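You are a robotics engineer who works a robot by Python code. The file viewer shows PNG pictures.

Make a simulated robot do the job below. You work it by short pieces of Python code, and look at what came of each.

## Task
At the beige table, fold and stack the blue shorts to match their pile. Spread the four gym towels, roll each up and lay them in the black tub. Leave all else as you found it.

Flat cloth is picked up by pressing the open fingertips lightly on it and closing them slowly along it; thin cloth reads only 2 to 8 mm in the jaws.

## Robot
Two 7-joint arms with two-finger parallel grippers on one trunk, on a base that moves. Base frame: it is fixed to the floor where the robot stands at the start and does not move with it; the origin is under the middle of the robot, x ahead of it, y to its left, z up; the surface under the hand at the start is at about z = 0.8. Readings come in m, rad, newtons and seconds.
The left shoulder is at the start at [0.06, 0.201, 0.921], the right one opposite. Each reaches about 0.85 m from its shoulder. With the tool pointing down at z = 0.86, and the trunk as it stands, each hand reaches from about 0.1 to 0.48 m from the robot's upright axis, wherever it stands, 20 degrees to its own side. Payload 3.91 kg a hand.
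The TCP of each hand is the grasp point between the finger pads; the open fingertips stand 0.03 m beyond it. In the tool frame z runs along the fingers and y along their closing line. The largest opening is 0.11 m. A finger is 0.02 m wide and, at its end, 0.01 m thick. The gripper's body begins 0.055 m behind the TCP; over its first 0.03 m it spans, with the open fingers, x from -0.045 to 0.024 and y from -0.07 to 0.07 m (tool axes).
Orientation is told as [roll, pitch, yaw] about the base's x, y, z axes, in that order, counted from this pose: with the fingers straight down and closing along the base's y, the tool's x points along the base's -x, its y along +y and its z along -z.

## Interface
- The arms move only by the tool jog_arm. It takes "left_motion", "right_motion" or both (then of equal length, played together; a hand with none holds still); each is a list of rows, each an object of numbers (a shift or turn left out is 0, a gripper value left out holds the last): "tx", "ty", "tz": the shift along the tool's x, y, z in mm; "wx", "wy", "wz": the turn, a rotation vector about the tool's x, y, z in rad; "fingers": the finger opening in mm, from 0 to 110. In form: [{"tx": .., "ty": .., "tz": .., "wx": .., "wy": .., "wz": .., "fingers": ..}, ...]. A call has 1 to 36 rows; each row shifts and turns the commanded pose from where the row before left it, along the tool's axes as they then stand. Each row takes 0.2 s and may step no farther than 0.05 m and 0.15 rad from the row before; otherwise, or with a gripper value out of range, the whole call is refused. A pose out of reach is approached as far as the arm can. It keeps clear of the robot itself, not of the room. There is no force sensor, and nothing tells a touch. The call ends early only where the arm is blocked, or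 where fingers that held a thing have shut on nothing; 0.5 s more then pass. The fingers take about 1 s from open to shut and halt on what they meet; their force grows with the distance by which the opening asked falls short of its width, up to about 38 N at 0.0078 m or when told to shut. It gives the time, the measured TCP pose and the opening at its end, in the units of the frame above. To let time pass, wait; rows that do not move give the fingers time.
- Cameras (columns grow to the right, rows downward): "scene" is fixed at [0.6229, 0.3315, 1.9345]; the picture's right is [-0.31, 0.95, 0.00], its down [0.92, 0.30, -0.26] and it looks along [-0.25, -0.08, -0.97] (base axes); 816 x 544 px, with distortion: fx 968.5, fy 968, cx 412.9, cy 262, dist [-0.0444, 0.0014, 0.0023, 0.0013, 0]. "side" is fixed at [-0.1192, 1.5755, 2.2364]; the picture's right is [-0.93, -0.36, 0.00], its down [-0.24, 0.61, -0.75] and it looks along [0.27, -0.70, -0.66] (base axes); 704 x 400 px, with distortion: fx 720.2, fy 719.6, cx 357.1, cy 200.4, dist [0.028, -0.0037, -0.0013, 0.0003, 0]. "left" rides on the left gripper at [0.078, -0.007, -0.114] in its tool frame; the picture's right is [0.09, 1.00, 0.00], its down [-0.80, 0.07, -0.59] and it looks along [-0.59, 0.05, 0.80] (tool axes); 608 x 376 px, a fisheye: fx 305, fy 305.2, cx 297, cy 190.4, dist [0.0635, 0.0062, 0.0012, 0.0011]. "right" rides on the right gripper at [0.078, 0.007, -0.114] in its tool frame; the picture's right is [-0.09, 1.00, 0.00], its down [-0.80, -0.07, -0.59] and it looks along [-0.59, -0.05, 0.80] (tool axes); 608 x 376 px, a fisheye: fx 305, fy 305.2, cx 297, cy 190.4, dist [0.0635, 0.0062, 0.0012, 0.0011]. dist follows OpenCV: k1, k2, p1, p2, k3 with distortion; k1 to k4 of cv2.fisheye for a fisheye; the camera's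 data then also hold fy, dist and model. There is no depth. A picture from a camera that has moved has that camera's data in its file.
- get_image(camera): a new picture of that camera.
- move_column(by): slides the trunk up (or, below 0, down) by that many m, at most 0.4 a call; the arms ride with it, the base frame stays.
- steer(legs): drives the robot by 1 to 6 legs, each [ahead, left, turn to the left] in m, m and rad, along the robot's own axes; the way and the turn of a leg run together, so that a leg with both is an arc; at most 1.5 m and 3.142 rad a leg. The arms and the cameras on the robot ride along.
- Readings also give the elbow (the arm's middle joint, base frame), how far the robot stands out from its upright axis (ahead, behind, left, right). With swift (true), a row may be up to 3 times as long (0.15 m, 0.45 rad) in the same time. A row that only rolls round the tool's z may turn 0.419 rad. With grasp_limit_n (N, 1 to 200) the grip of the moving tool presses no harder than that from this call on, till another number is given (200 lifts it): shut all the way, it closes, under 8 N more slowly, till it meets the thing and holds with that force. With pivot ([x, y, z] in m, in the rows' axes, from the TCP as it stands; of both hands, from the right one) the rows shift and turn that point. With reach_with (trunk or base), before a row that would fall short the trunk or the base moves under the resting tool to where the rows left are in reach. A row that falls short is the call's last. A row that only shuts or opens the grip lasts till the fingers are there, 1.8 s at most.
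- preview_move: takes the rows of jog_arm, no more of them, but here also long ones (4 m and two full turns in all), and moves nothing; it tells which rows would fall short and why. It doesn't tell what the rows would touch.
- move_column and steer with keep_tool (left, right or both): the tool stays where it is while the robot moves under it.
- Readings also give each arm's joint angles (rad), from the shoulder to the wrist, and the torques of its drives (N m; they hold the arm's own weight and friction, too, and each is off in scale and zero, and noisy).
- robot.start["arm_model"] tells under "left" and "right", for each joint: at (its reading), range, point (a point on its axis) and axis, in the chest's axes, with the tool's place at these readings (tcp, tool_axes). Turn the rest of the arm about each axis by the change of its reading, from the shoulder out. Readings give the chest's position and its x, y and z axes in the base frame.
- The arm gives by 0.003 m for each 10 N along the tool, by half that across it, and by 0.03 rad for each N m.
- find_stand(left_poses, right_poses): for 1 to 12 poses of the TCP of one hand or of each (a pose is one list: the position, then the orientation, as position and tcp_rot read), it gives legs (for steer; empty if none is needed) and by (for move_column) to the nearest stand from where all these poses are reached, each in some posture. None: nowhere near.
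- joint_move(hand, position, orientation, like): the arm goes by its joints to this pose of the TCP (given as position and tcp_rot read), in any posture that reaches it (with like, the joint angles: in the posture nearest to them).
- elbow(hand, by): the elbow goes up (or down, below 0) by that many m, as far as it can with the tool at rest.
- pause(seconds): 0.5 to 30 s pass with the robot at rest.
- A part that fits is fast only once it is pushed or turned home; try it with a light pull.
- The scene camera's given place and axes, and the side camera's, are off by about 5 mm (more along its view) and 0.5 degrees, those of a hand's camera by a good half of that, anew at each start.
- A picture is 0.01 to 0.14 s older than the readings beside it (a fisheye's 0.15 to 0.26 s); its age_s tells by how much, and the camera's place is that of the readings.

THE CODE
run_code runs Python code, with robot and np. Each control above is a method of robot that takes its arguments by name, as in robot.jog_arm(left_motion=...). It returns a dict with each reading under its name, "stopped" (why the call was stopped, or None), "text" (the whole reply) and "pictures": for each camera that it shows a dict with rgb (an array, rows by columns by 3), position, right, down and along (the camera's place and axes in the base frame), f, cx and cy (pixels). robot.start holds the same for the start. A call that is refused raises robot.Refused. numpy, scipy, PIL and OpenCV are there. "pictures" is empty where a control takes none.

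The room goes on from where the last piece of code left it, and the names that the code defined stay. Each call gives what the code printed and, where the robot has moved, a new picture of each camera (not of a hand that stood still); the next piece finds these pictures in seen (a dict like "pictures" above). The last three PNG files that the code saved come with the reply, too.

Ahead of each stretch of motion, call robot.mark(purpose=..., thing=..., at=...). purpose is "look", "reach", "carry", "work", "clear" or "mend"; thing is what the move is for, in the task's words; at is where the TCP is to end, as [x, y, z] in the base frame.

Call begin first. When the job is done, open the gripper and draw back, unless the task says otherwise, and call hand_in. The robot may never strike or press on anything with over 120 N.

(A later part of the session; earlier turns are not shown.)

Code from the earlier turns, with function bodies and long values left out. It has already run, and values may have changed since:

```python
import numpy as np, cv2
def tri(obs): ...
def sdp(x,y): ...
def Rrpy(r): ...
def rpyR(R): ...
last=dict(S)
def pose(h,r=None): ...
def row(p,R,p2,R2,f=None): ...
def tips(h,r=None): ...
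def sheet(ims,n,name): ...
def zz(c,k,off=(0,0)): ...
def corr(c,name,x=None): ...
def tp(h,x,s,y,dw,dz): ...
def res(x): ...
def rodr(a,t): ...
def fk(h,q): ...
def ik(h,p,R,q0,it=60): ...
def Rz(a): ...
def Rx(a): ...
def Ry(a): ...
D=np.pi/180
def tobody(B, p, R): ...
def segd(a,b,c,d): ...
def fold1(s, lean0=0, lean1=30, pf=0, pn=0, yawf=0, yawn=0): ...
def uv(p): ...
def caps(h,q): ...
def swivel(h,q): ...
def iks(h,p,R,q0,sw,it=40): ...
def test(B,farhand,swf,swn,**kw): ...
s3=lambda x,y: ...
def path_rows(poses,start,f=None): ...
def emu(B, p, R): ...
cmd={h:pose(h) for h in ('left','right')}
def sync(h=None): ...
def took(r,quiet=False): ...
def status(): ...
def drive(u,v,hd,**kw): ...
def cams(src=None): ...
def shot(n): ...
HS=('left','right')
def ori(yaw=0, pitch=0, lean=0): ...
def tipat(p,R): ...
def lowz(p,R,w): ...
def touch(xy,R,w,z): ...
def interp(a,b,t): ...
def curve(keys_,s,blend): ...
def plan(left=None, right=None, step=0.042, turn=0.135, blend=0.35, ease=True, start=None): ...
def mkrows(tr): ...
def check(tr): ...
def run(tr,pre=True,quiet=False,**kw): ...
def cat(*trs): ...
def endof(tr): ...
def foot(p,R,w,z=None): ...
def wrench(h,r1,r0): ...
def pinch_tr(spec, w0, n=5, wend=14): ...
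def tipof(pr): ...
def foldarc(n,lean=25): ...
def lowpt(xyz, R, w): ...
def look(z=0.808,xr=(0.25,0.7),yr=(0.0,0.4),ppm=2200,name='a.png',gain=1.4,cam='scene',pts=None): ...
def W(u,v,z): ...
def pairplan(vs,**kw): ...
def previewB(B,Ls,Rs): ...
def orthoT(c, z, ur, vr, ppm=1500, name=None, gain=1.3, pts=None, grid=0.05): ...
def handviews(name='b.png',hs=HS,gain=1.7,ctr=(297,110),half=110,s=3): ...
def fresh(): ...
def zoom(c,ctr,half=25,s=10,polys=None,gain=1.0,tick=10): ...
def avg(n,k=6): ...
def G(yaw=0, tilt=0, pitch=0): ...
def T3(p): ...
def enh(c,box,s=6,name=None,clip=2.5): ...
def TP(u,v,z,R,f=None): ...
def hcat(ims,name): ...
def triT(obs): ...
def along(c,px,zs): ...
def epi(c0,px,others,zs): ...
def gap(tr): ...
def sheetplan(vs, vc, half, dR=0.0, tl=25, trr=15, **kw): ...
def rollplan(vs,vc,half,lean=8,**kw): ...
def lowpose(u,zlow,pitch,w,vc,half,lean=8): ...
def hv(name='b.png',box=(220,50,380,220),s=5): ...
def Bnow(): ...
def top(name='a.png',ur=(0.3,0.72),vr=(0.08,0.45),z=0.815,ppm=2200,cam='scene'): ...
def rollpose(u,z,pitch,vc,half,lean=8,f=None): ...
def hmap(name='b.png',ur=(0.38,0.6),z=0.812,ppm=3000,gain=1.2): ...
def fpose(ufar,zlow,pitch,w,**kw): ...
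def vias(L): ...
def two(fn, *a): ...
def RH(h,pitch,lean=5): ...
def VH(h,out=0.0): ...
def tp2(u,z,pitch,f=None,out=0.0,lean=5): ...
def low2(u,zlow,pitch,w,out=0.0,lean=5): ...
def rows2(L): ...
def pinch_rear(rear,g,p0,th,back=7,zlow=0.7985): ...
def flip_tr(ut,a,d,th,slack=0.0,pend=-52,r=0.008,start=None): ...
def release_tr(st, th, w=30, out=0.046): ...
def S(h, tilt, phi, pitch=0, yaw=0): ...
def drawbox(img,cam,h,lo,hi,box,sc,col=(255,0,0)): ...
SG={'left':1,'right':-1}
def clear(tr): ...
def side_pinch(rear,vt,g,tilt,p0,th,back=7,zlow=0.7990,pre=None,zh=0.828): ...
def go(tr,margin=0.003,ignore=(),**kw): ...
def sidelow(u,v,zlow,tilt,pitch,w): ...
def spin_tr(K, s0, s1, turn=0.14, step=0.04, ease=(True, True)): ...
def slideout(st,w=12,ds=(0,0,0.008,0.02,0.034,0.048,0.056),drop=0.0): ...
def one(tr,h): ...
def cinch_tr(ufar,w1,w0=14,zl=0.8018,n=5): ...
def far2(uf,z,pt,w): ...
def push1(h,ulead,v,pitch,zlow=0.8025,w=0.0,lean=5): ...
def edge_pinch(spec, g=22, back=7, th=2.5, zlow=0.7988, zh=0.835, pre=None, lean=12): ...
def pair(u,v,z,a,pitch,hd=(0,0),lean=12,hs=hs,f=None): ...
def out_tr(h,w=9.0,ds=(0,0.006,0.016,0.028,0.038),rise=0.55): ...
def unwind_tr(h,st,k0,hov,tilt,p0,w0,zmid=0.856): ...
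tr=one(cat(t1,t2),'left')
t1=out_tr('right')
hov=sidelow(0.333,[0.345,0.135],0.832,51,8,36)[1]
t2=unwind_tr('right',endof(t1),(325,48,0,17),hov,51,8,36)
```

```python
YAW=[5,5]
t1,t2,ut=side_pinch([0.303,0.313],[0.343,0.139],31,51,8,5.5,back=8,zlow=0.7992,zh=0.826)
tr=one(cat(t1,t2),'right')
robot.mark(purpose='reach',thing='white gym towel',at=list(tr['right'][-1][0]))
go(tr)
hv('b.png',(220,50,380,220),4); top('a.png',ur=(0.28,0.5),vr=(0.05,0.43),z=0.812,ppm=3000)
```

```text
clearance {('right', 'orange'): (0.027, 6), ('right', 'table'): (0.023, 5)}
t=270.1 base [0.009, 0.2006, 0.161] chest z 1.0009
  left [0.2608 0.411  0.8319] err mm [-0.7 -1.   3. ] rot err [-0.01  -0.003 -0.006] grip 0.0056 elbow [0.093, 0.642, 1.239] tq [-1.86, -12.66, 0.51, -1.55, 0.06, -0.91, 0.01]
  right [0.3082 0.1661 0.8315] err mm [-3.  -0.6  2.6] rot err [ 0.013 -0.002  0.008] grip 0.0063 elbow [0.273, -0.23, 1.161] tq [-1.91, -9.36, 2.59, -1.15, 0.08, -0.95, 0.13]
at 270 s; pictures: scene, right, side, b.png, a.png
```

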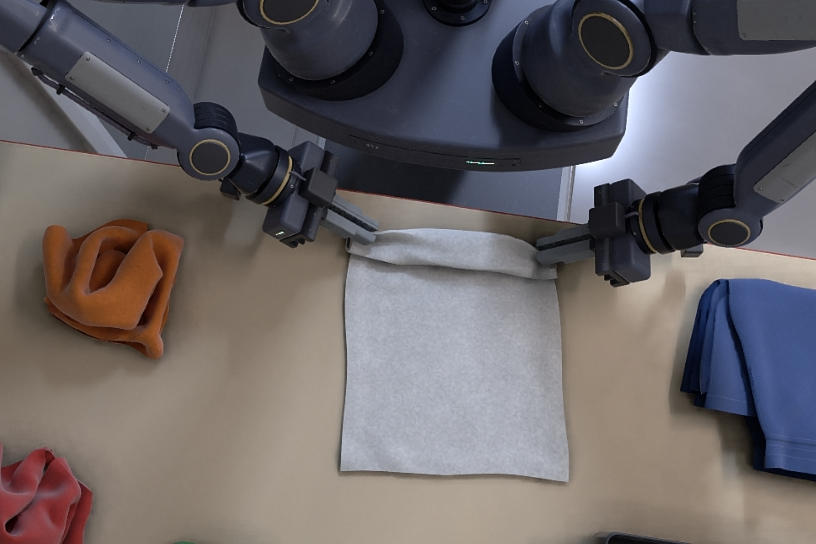

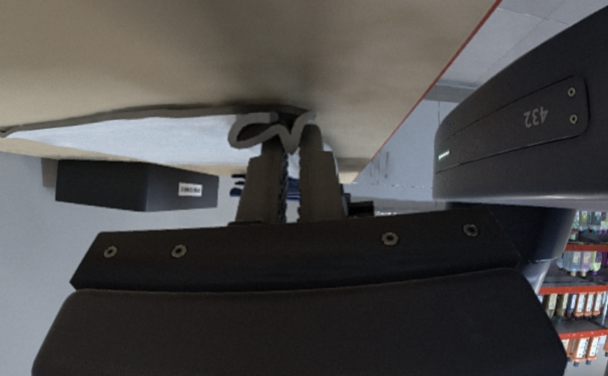

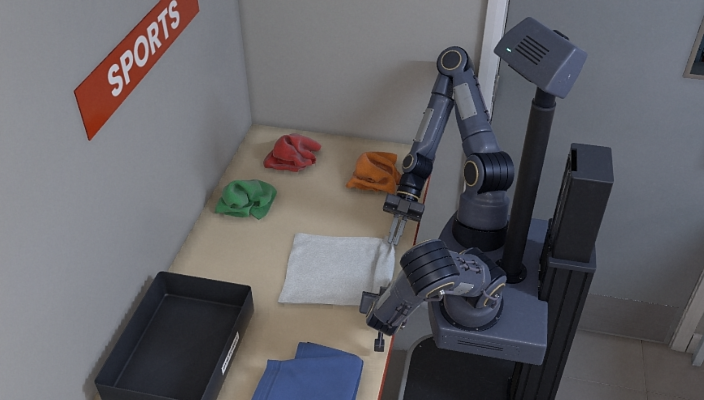

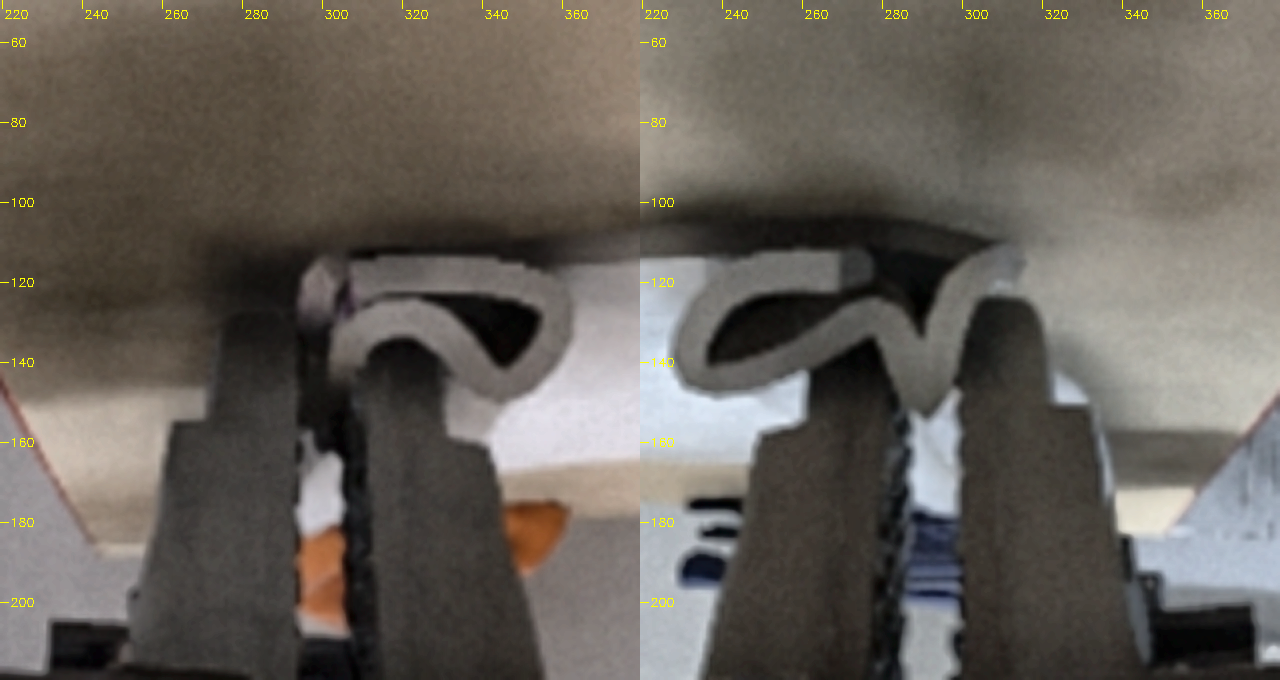

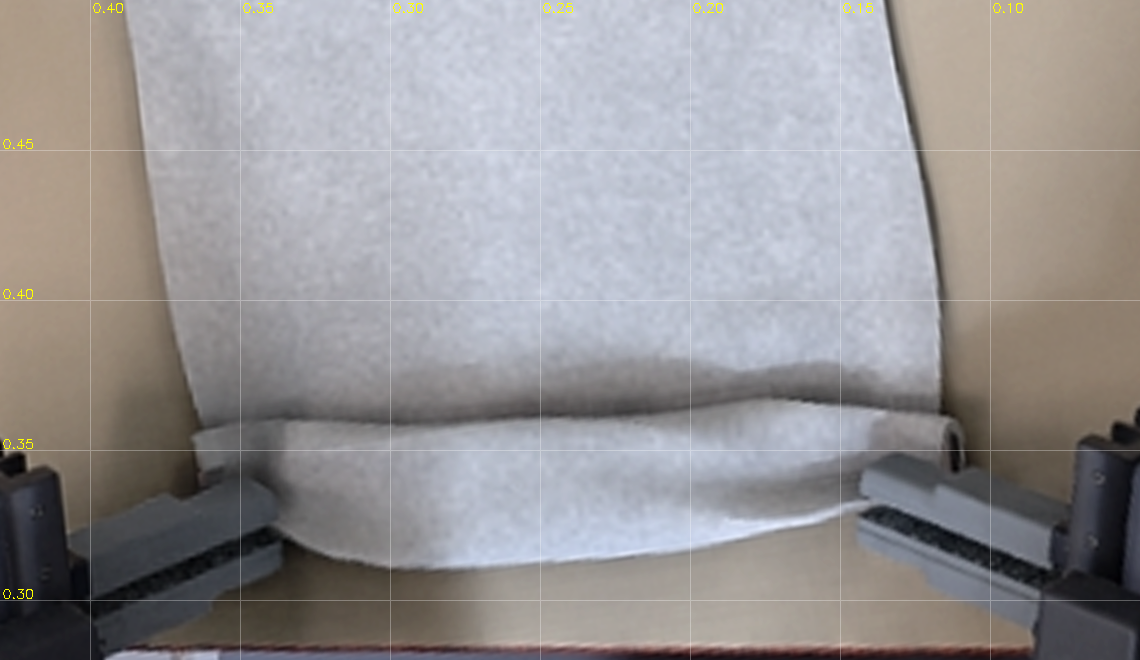

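```python
def spinK(k0,phe,du_end=0.012,ztop=0.945,dut=0.115,ten=0.004,tilt_top=88,dv=0.0,zend=0.823,yend=15,tend=48):
    K={}
    for i,h in enumerate(HS):
        u0,v0,z0=T3(tipof(cmd[h])); sg=SG[h]; e=phe[i]/325; tl,pt,yw=k0[i]; du=np.broadcast_to(du_end,(2,))[i]
        K[h]=[(0,0,tl,pt,yw,u0,v0,z0),
              (1,20*e,tl+2,pt*0.7,yw*0.6,u0+0.008,v0+sg*ten,0.856),
              (2,90*e,74,0,-10,u0+dut*0.6,v0+sg*ten+dv*0.3,0.856+(ztop-0.856)*0.7),
              (3,180*e,tilt_top,0,0,u0+dut,v0+sg*ten+dv*0.6,ztop),
              (4,255*e,72,0,yend*0.8,u0+dut*0.7+du*0.3,v0+sg*ten+dv,ztop-0.025),
              (4.6,303*e,tend+8,0,yend,u0+dut*0.25+du*0.75,v0+sg*ten+dv,0.862),
              (5,phe[i],tend,0,yend,u0+du,v0+sg*ten*0.7+dv,zend)]
    return K
K=spinK([(51,9,5),(51,8,5)],(280,335),du_end=[0.014,0.004],dv=-0.004)
tr=spin_tr(K,0,5); print(len(tr['left']),check(tr)[:400])
robot.mark(purpose='work',thing='white gym towel',at=list(tr['left'][-1][0]))
go(tr)
for h in HS: print(last[h+'_joint angles'])
hv('b.png',(220,40,400,220),4); top('a.png',ur=(0.28,0.6),vr=(0.05,0.43),z=0.815,ppm=2600)
```

```text
45 every row is in reach
clearance {('left', 'pile2'): (0.007, 0), ('right', 'orange'): (0.014, 42)}
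t=280.2 base [0.0091, 0.2006, 0.161] chest z 1.0009
  left [0.2759 0.4115 0.8425] err mm [ 0.9  0.1 -0.6] rot err [ 0.003 -0.007 -0.004] grip 0.0041 elbow [0.147, 0.553, 1.285] tq [-2.48, -10.9, 0.37, -1.54, 0.4, 0.46, 0.02]
  right [0.314  0.1622 0.8438] err mm [-0.9  0.3  0.7] rot err [ 0.001 -0.004  0.001] grip 0.0034 elbow [0.269, -0.079, 1.279] tq [-2.05, -7.86, 1.95, -0.84, 0.12, 0.62, 0.15]
[0.15, 0.41, -0.412, 2.429, 1.103, 0.759, 2.011]
[0.087, 0.475, -0.108, 2.524, 1.545, 0.543, 2.812]
at 280 s; pictures: scene, right, left, side, b.png, a.png
```

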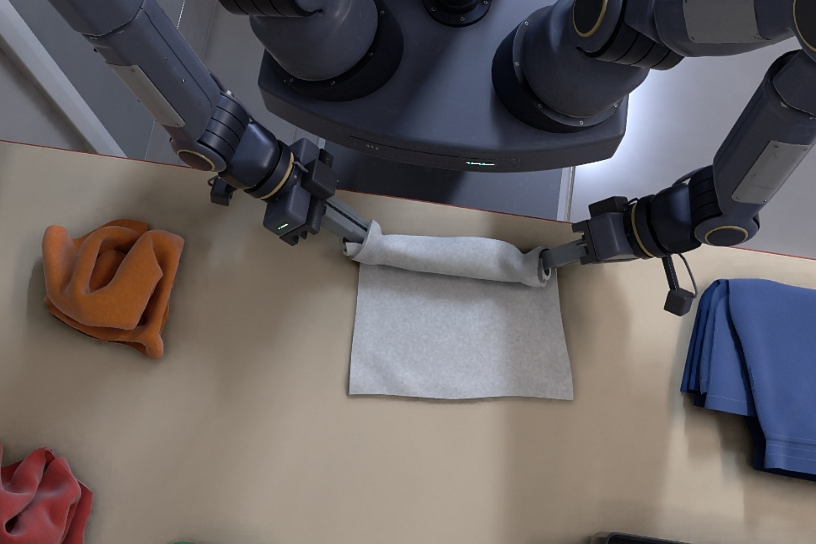

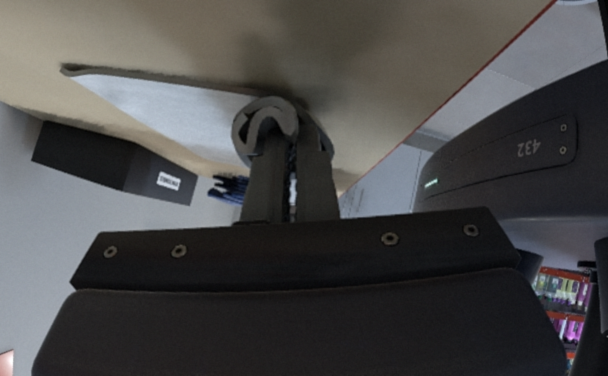

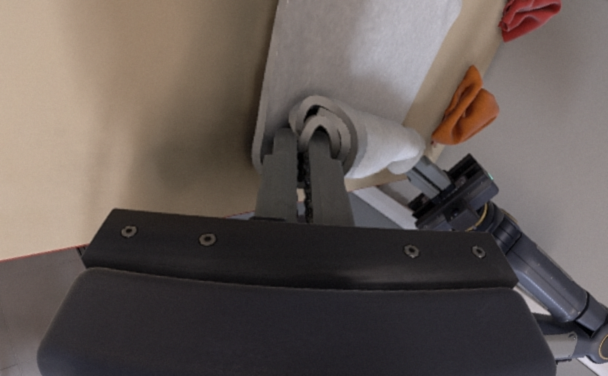

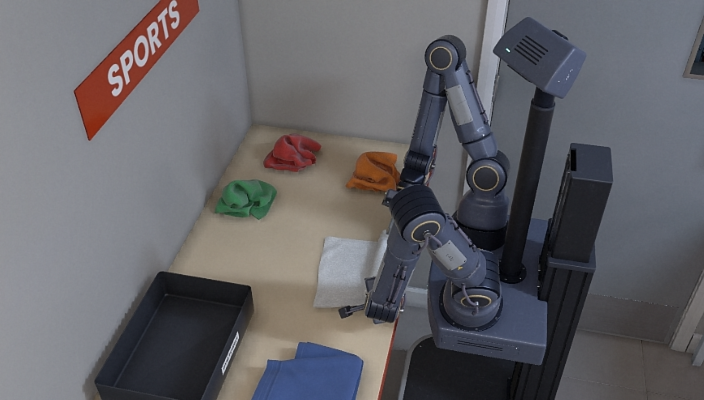

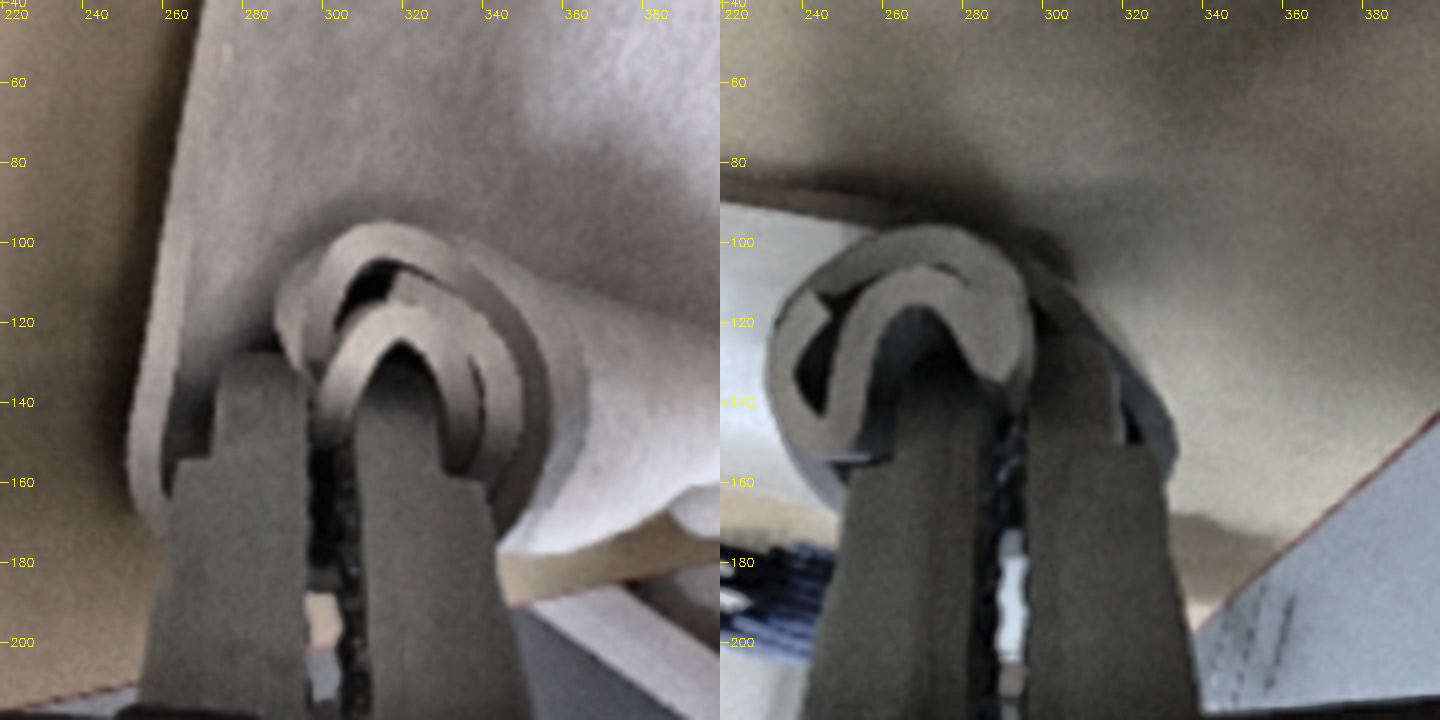

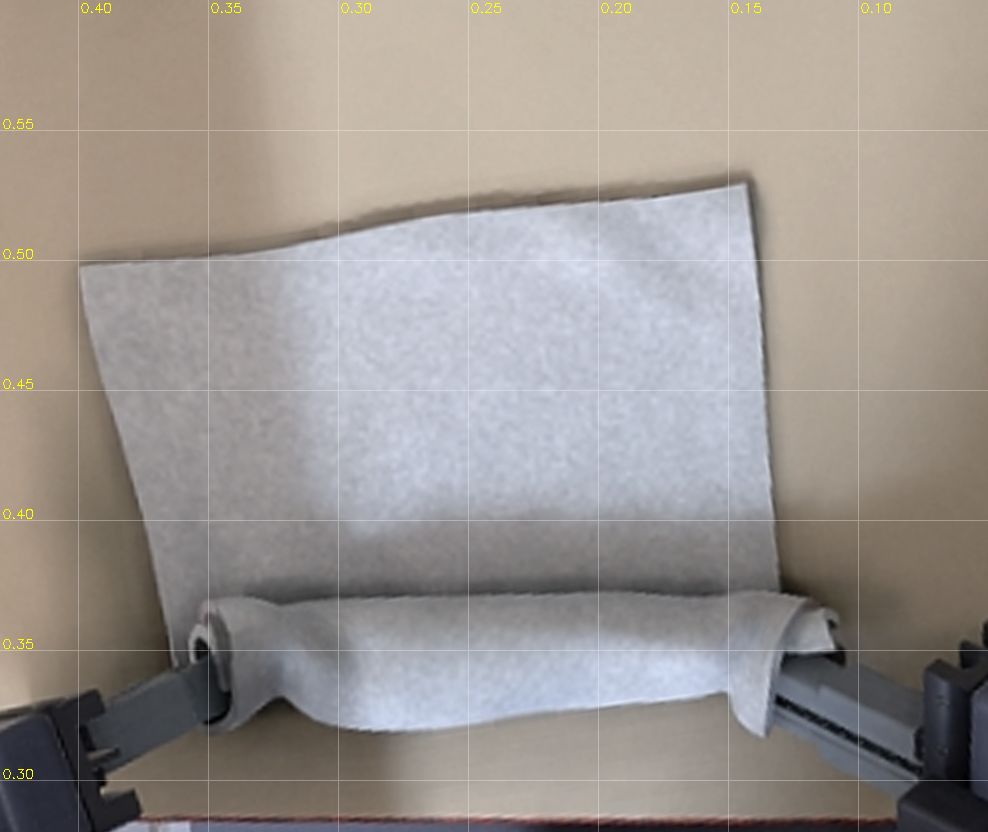

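```python
def totop_tr(h,st,k0,u1,v1,z1,w,zmid=0.862,pitch=0):
    u0,v0,z0=T3(tipof(st[h]))
    K={h:[(0,*k0,u0,v0,z0),(1,k0[0]*0.72,k0[1]*0.85,0,k0[3]*0.6,u0*0.7+u1*0.3,v0,zmid),(2,k0[0]*0.28,20,pitch*0.5,0,u1,v0*0.35+v1*0.65,zmid),(3,0,5,pitch,0,u1,v1,z1)]}
    tu=spin_tr(K,0,3,turn=0.38)
    return {h:[(p,R,float(w) if i>2 else None) for i,(p,R,_) in enumerate(tu[h])]}
t1=out_tr('left',w=10.0)
t2=totop_tr('left',endof(t1),(280,48,0,15),0.333,0.308,0.845,18)
robot.mark(purpose='reach',thing='white gym towel',at=list(t2['left'][-1][0]))
go(t1,quiet=True); go(t2,swift=True)
enh(shot('left'),(120,0,440,240),3,'b.png',clip=1.5); top('a.png',ur=(0.28,0.6),vr=(0.05,0.43),z=0.815,ppm=2600)
```

```text
clearance {}
clearance {}
t=286.0 base [0.0091, 0.2006, 0.161] chest z 1.0009
  left [0.2819 0.3595 0.8749] err mm [1.6 0.6 0. ] rot err [ 0.006 -0.002 -0.005] grip 0.0179 elbow [0.119, 0.513, 1.311] tq [-3.45, -9.93, 1.84, -3.69, 0.18, -0.06, 0.03]
  right [0.3141 0.1616 0.8437] err mm [-0.8 -0.3  0.6] rot err [-0.002  0.001 -0.005] grip 0.0034 elbow [0.268, -0.079, 1.279] tq [-2.66, -7.23, 2.36, -0.59, 0.24, 0.9, 0.19]
at 286 s; pictures: scene, left, side, b.png, a.png
```

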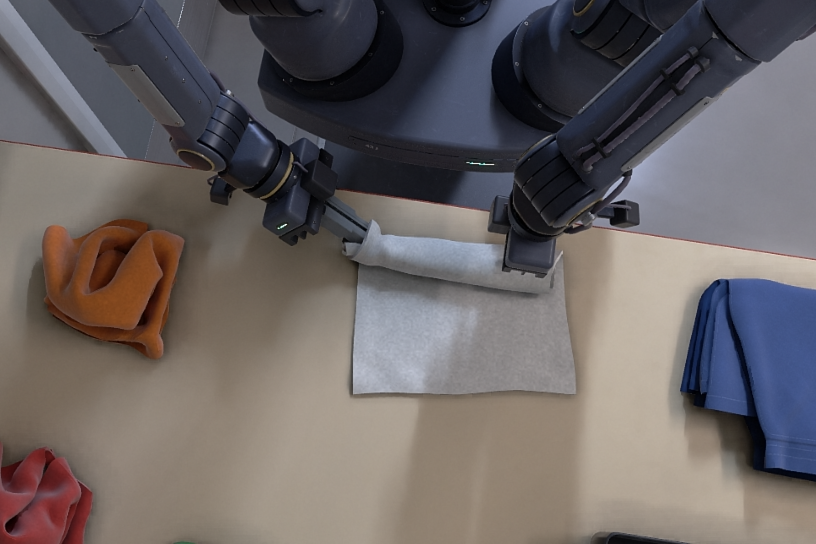

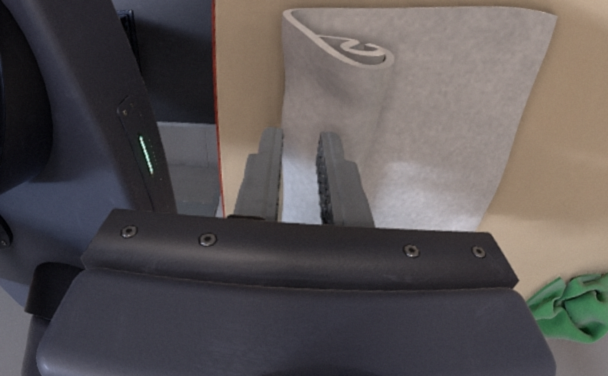

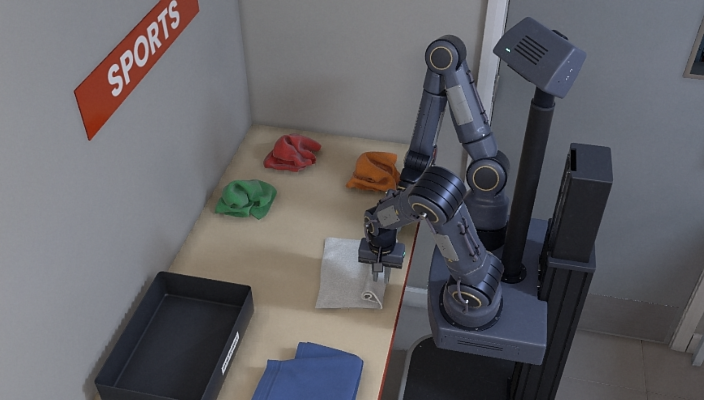

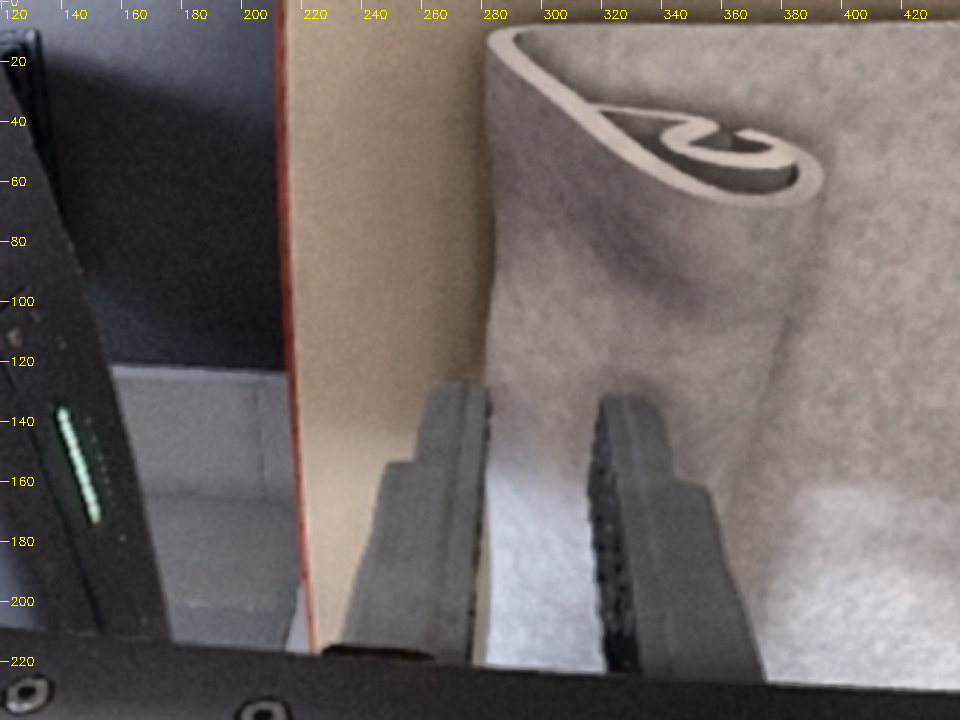

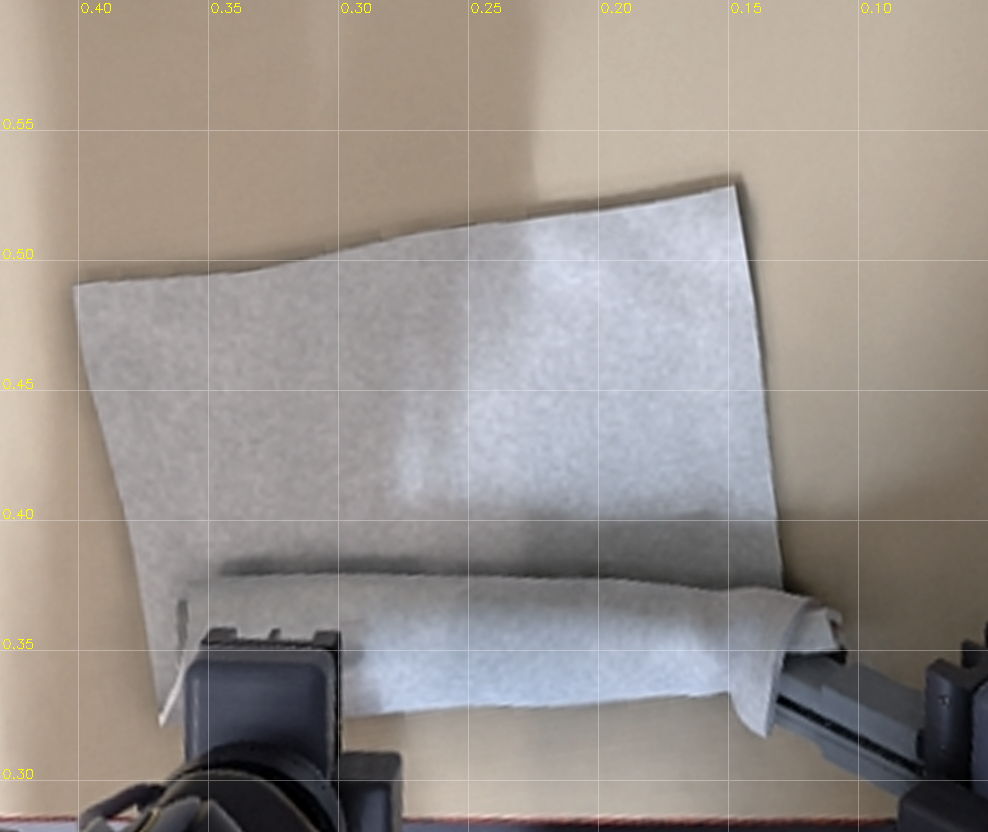

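```python
t0=plan(left=[TP(0.343,0.308,0.8165,RH('left',0),18.)],step=0.015)
robot.mark(purpose='work',thing='white gym towel',at=list(t0['left'][-1][0]))
go(t0,quiet=True)
t1=out_tr('right',w=10.0)
t2=totop_tr('right',endof(t1),(335,48,0,15),0.337,0.172,0.845,18)
robot.mark(purpose='reach',thing='white gym towel',at=list(t2['right'][-1][0]))
go(t1,quiet=True); go(t2,swift=True)
hv('b.png',(180,0,440,240),3); top('a.png',ur=(0.28,0.6),vr=(0.05,0.43),z=0.815,ppm=2600)
```

```text
clearance {}
clearance {('right', 'orange'): (0.005, 3)}
clearance {('right', 'orange'): (0.023, 0)}
t=297.6 base [0.0091, 0.2006, 0.161] chest z 1.0014
  left [0.2911 0.3605 0.8472] err mm [0.9 0.1 0.8] rot err [ 0.003 -0.004  0.   ] grip 0.0176 elbow [0.153, 0.503, 1.304] tq [-3.53, -9.96, 1.33, -2.86, -0.12, 0.0, 0.0]
  right [0.3061 0.2207 0.8761] err mm [-0.3  0.7  1.2] rot err [ 0.001 -0.005  0.005] grip 0.0183 elbow [0.262, -0.02, 1.296] tq [-3.6, -8.09, 3.98, -3.36, 0.04, 0.01, 0.12]
at 298 s; pictures: scene, right, left, side, b.png, a.png
```

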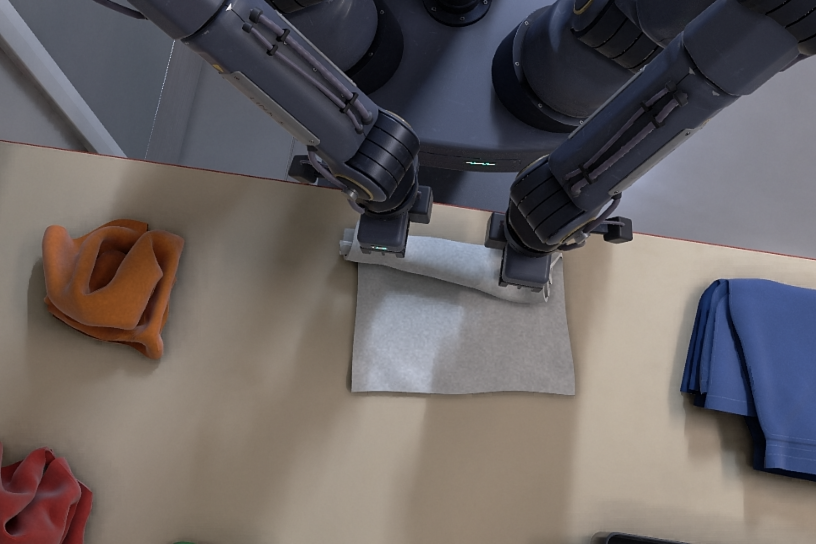

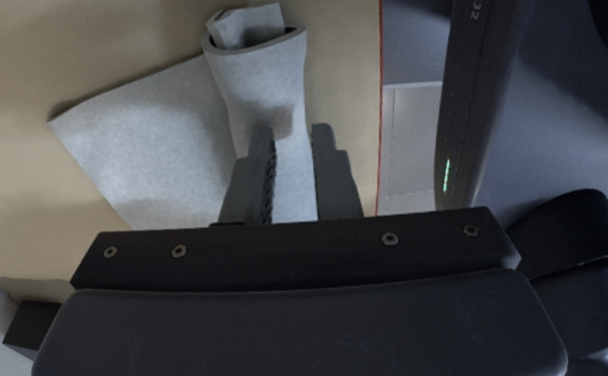

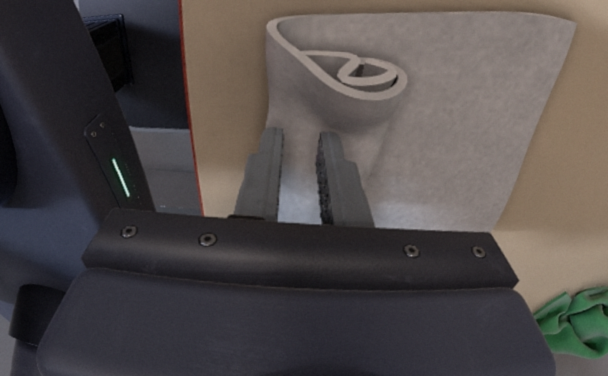

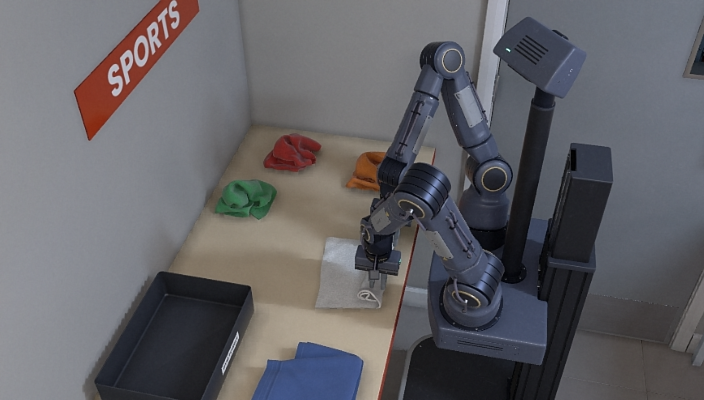

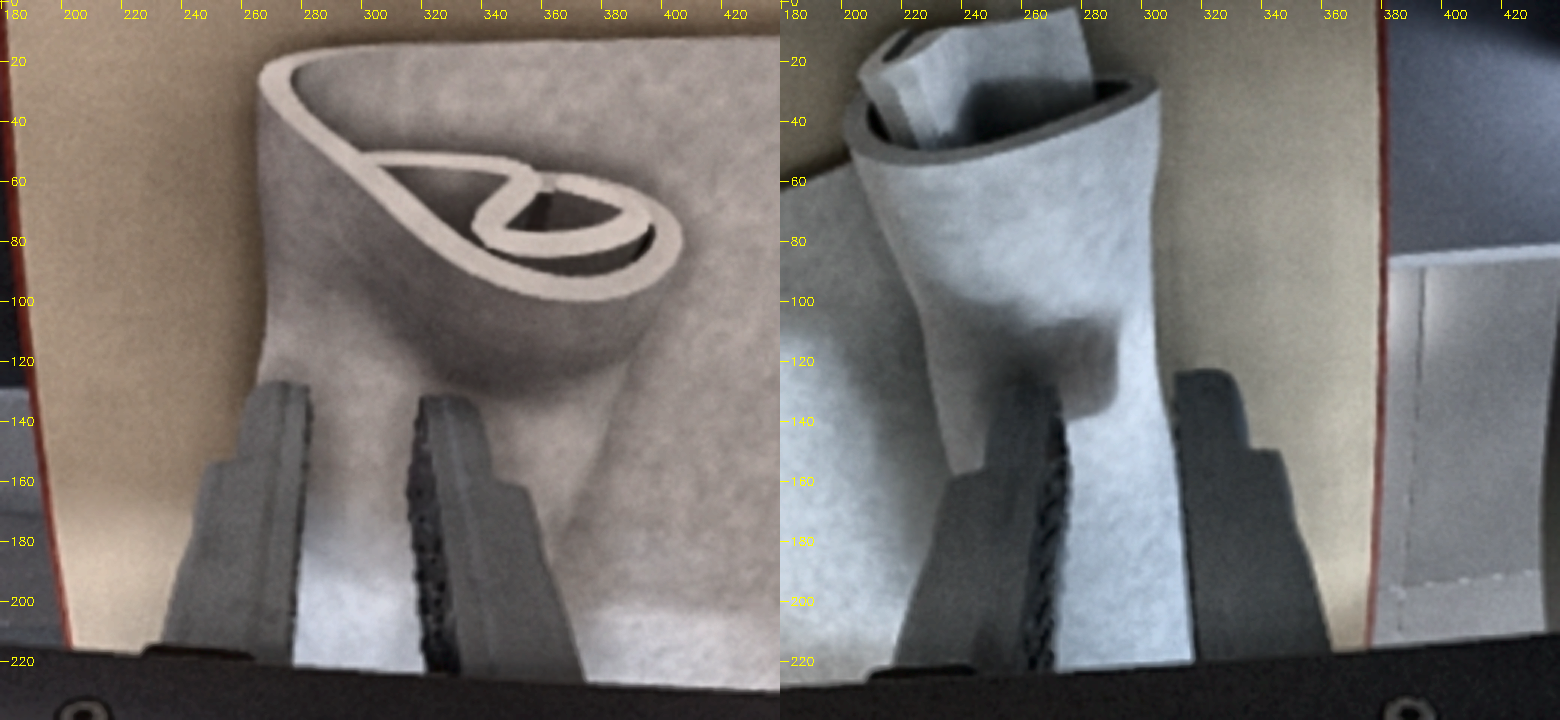

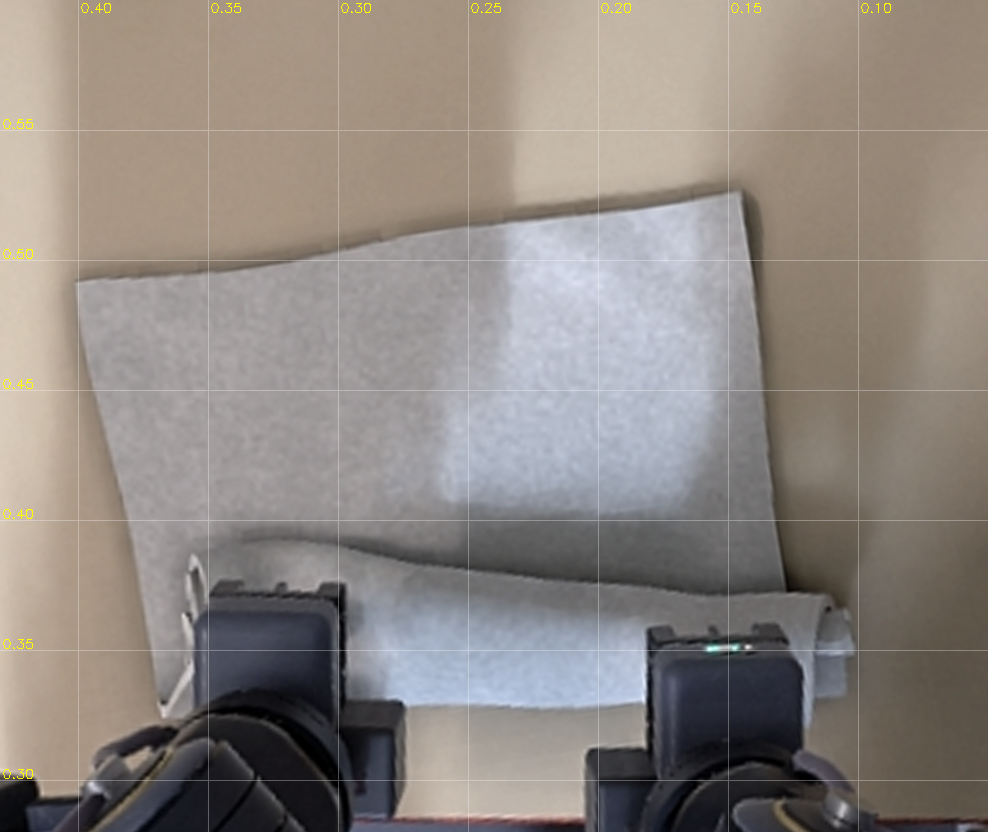

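```python
def st2(u,z,v,pitch=0,f=18.):
    z=np.broadcast_to(z,(2,))
    return tuple(TP(u[i],v[i],z[i],RH(h,pitch),f) for i,h in enumerate(HS))
vv=[0.308,0.172]
tr=plan(**vias([st2([0.343,0.337],[0.8185,0.8205],vv),st2([0.343+0.075,0.337+0.092],[0.8195,0.8205],vv)]),step=[0.014,0.016],blend=0.12)
robot.mark(purpose='work',thing='white gym towel',at=list(tr['left'][-1][0]))
go(tr)
hv('b.png',(140,0,440,240),2); top('a.png',ur=(0.28,0.65),vr=(0.05,0.43),z=0.815,ppm=2400)
```

```text
clearance {}
t=299.8 base [0.0091, 0.2006, 0.161] chest z 1.0013
  left [0.3651 0.3726 0.8503] err mm [0.8 0.4 0.9] rot err [ 0.003 -0.002  0.002] grip 0.0178 elbow [0.187, 0.509, 1.286] tq [-5.06, -14.38, 1.83, -3.24, -0.13, -0.07, 0.04]
  right [0.397  0.2344 0.852 ] err mm [-0.2 -0.   1.6] rot err [ 0.001  0.002 -0.002] grip 0.0182 elbow [0.317, -0.008, 1.258] tq [-4.48, -10.7, 4.03, -3.06, -0.35, -0.15, 0.13]
at 300 s; pictures: scene, right, left, side, b.png, a.png
```

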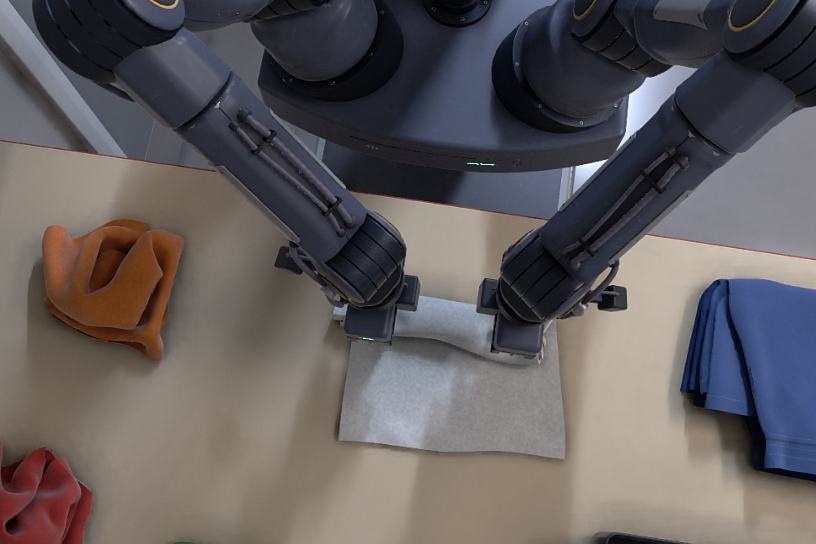

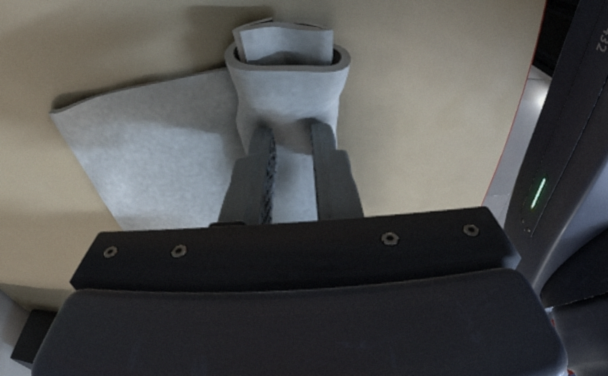

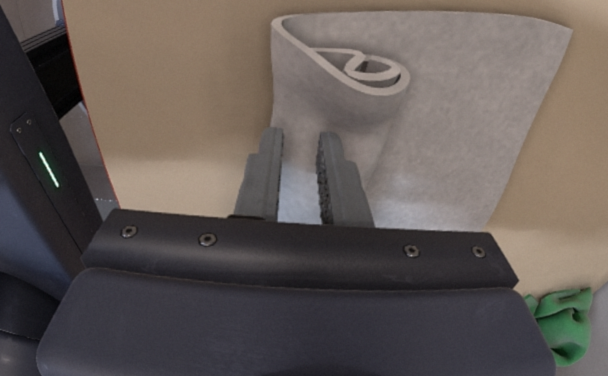

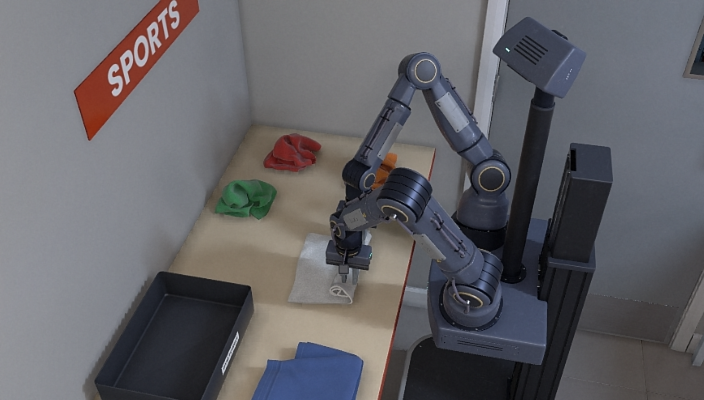

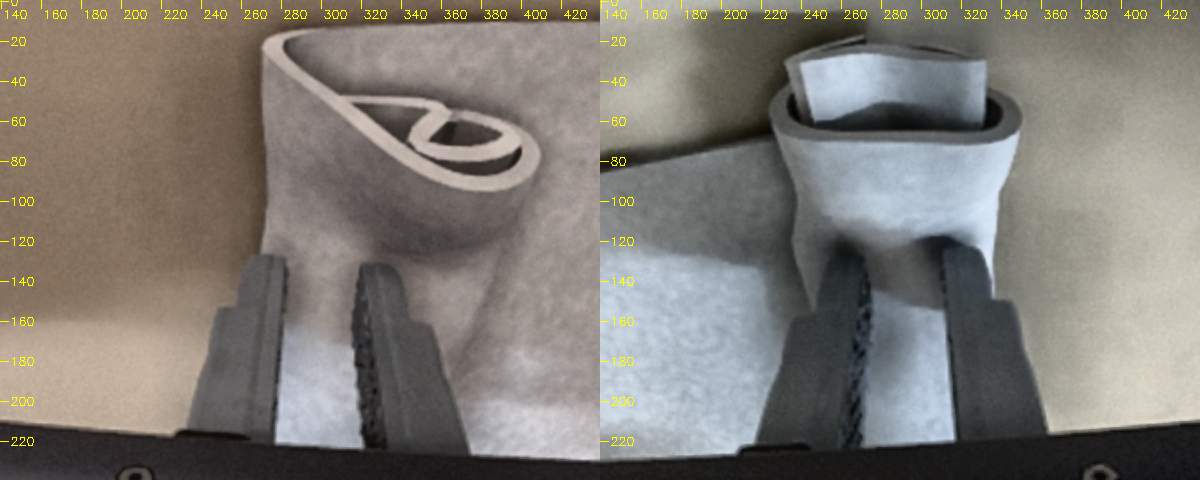

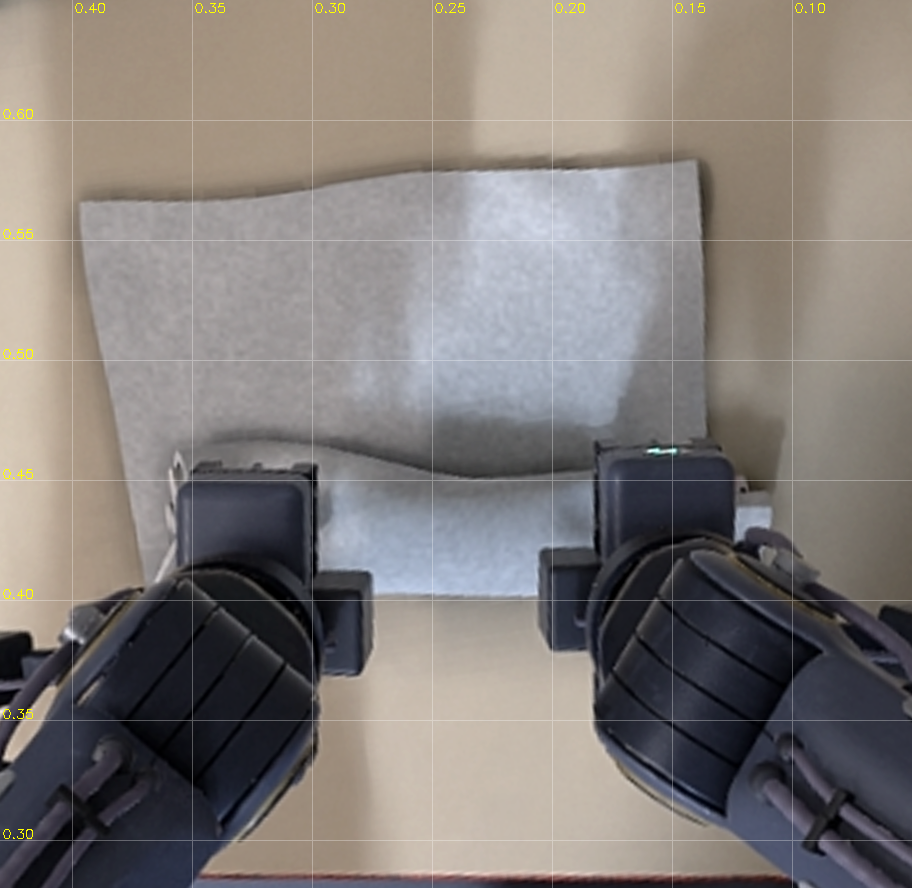

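```python
def edge_pinch(spec,g=22,back=7,th=2.5,zlow=0.7988,zh=0.835,pre=None,lean=12,shift=0.7):
    w0=float(g+back); T1={};T2={}
    for h,(e,n,hd,pt) in spec.items():
        e=np.array(e);n=np.array(n)/np.linalg.norm(n); R=Rz(hd*D)@RH(h,pt,lean)
        def P(d,w,z): 
            q=e+n*d/1000; p=tipat(W(q[0],q[1],0.8),R); p[2]+=z-lowz(p,R,w); return (p,R,float(w))
        d0=(g-back)/2
        T1[h]=(pre or {}).get(h,[])+[P(d0,w0,zh),P(d0,w0,zlow)]
        ws=[w0,w0*0.67+13*0.33,w0*0.33+13*0.67,13,th,th]; wc=ws[1:4]+[0.,0.,0.]
        T2[h]=[P(d0+shift*(w0-w)/2,w,zlow+0.0012*(w0-w)/w0)[:2]+(float(c),) for w,c in zip(ws,wc)]
    n=len(next(iter(T1.values())))
    return plan(**T1,step=[0.042]*(n-1)+[0.018]),T2
up=st2([0.42,0.432],0.848,vv,0,29.)
spec={'left':((0.5665,0.374),(-1,0),0,-2),'right':((0.582,0.162),(-1,-0.06),3,-2)}
t1,t2=edge_pinch(spec,pre={'left':[up[0]],'right':[up[1]]},lean=6,zlow=0.800)
robot.mark(purpose='reach',thing='white gym towel',at=list(t2['left'][-1][0]))
go(cat(t1,t2))
hv('b.png',(220,50,380,220),4); top('a.png',ur=(0.35,0.65),vr=(0.05,0.43),z=0.815,ppm=2400)
```

```text
clearance {}
t=303.3 base [0.0091, 0.2006, 0.161] chest z 1.0012
  left [0.4874 0.4595 0.8344] err mm [2.4 0.8 2.2] rot err [ 0.006 -0.001  0.002] grip 0.0049 elbow [0.248, 0.542, 1.228] tq [-6.07, -17.59, 2.43, -3.13, 0.13, 0.34, -0.01]
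  right [0.5348 0.2442 0.8344] err mm [ 0.  -0.4  2.2] rot err [ 0.006 -0.004 -0.004] grip 0.005 elbow [0.378, 0.005, 1.191] tq [-5.12, -14.35, 5.05, -2.82, 0.05, 0.25, 0.06]
at 304 s; pictures: scene, right, left, side, b.png, a.png
```

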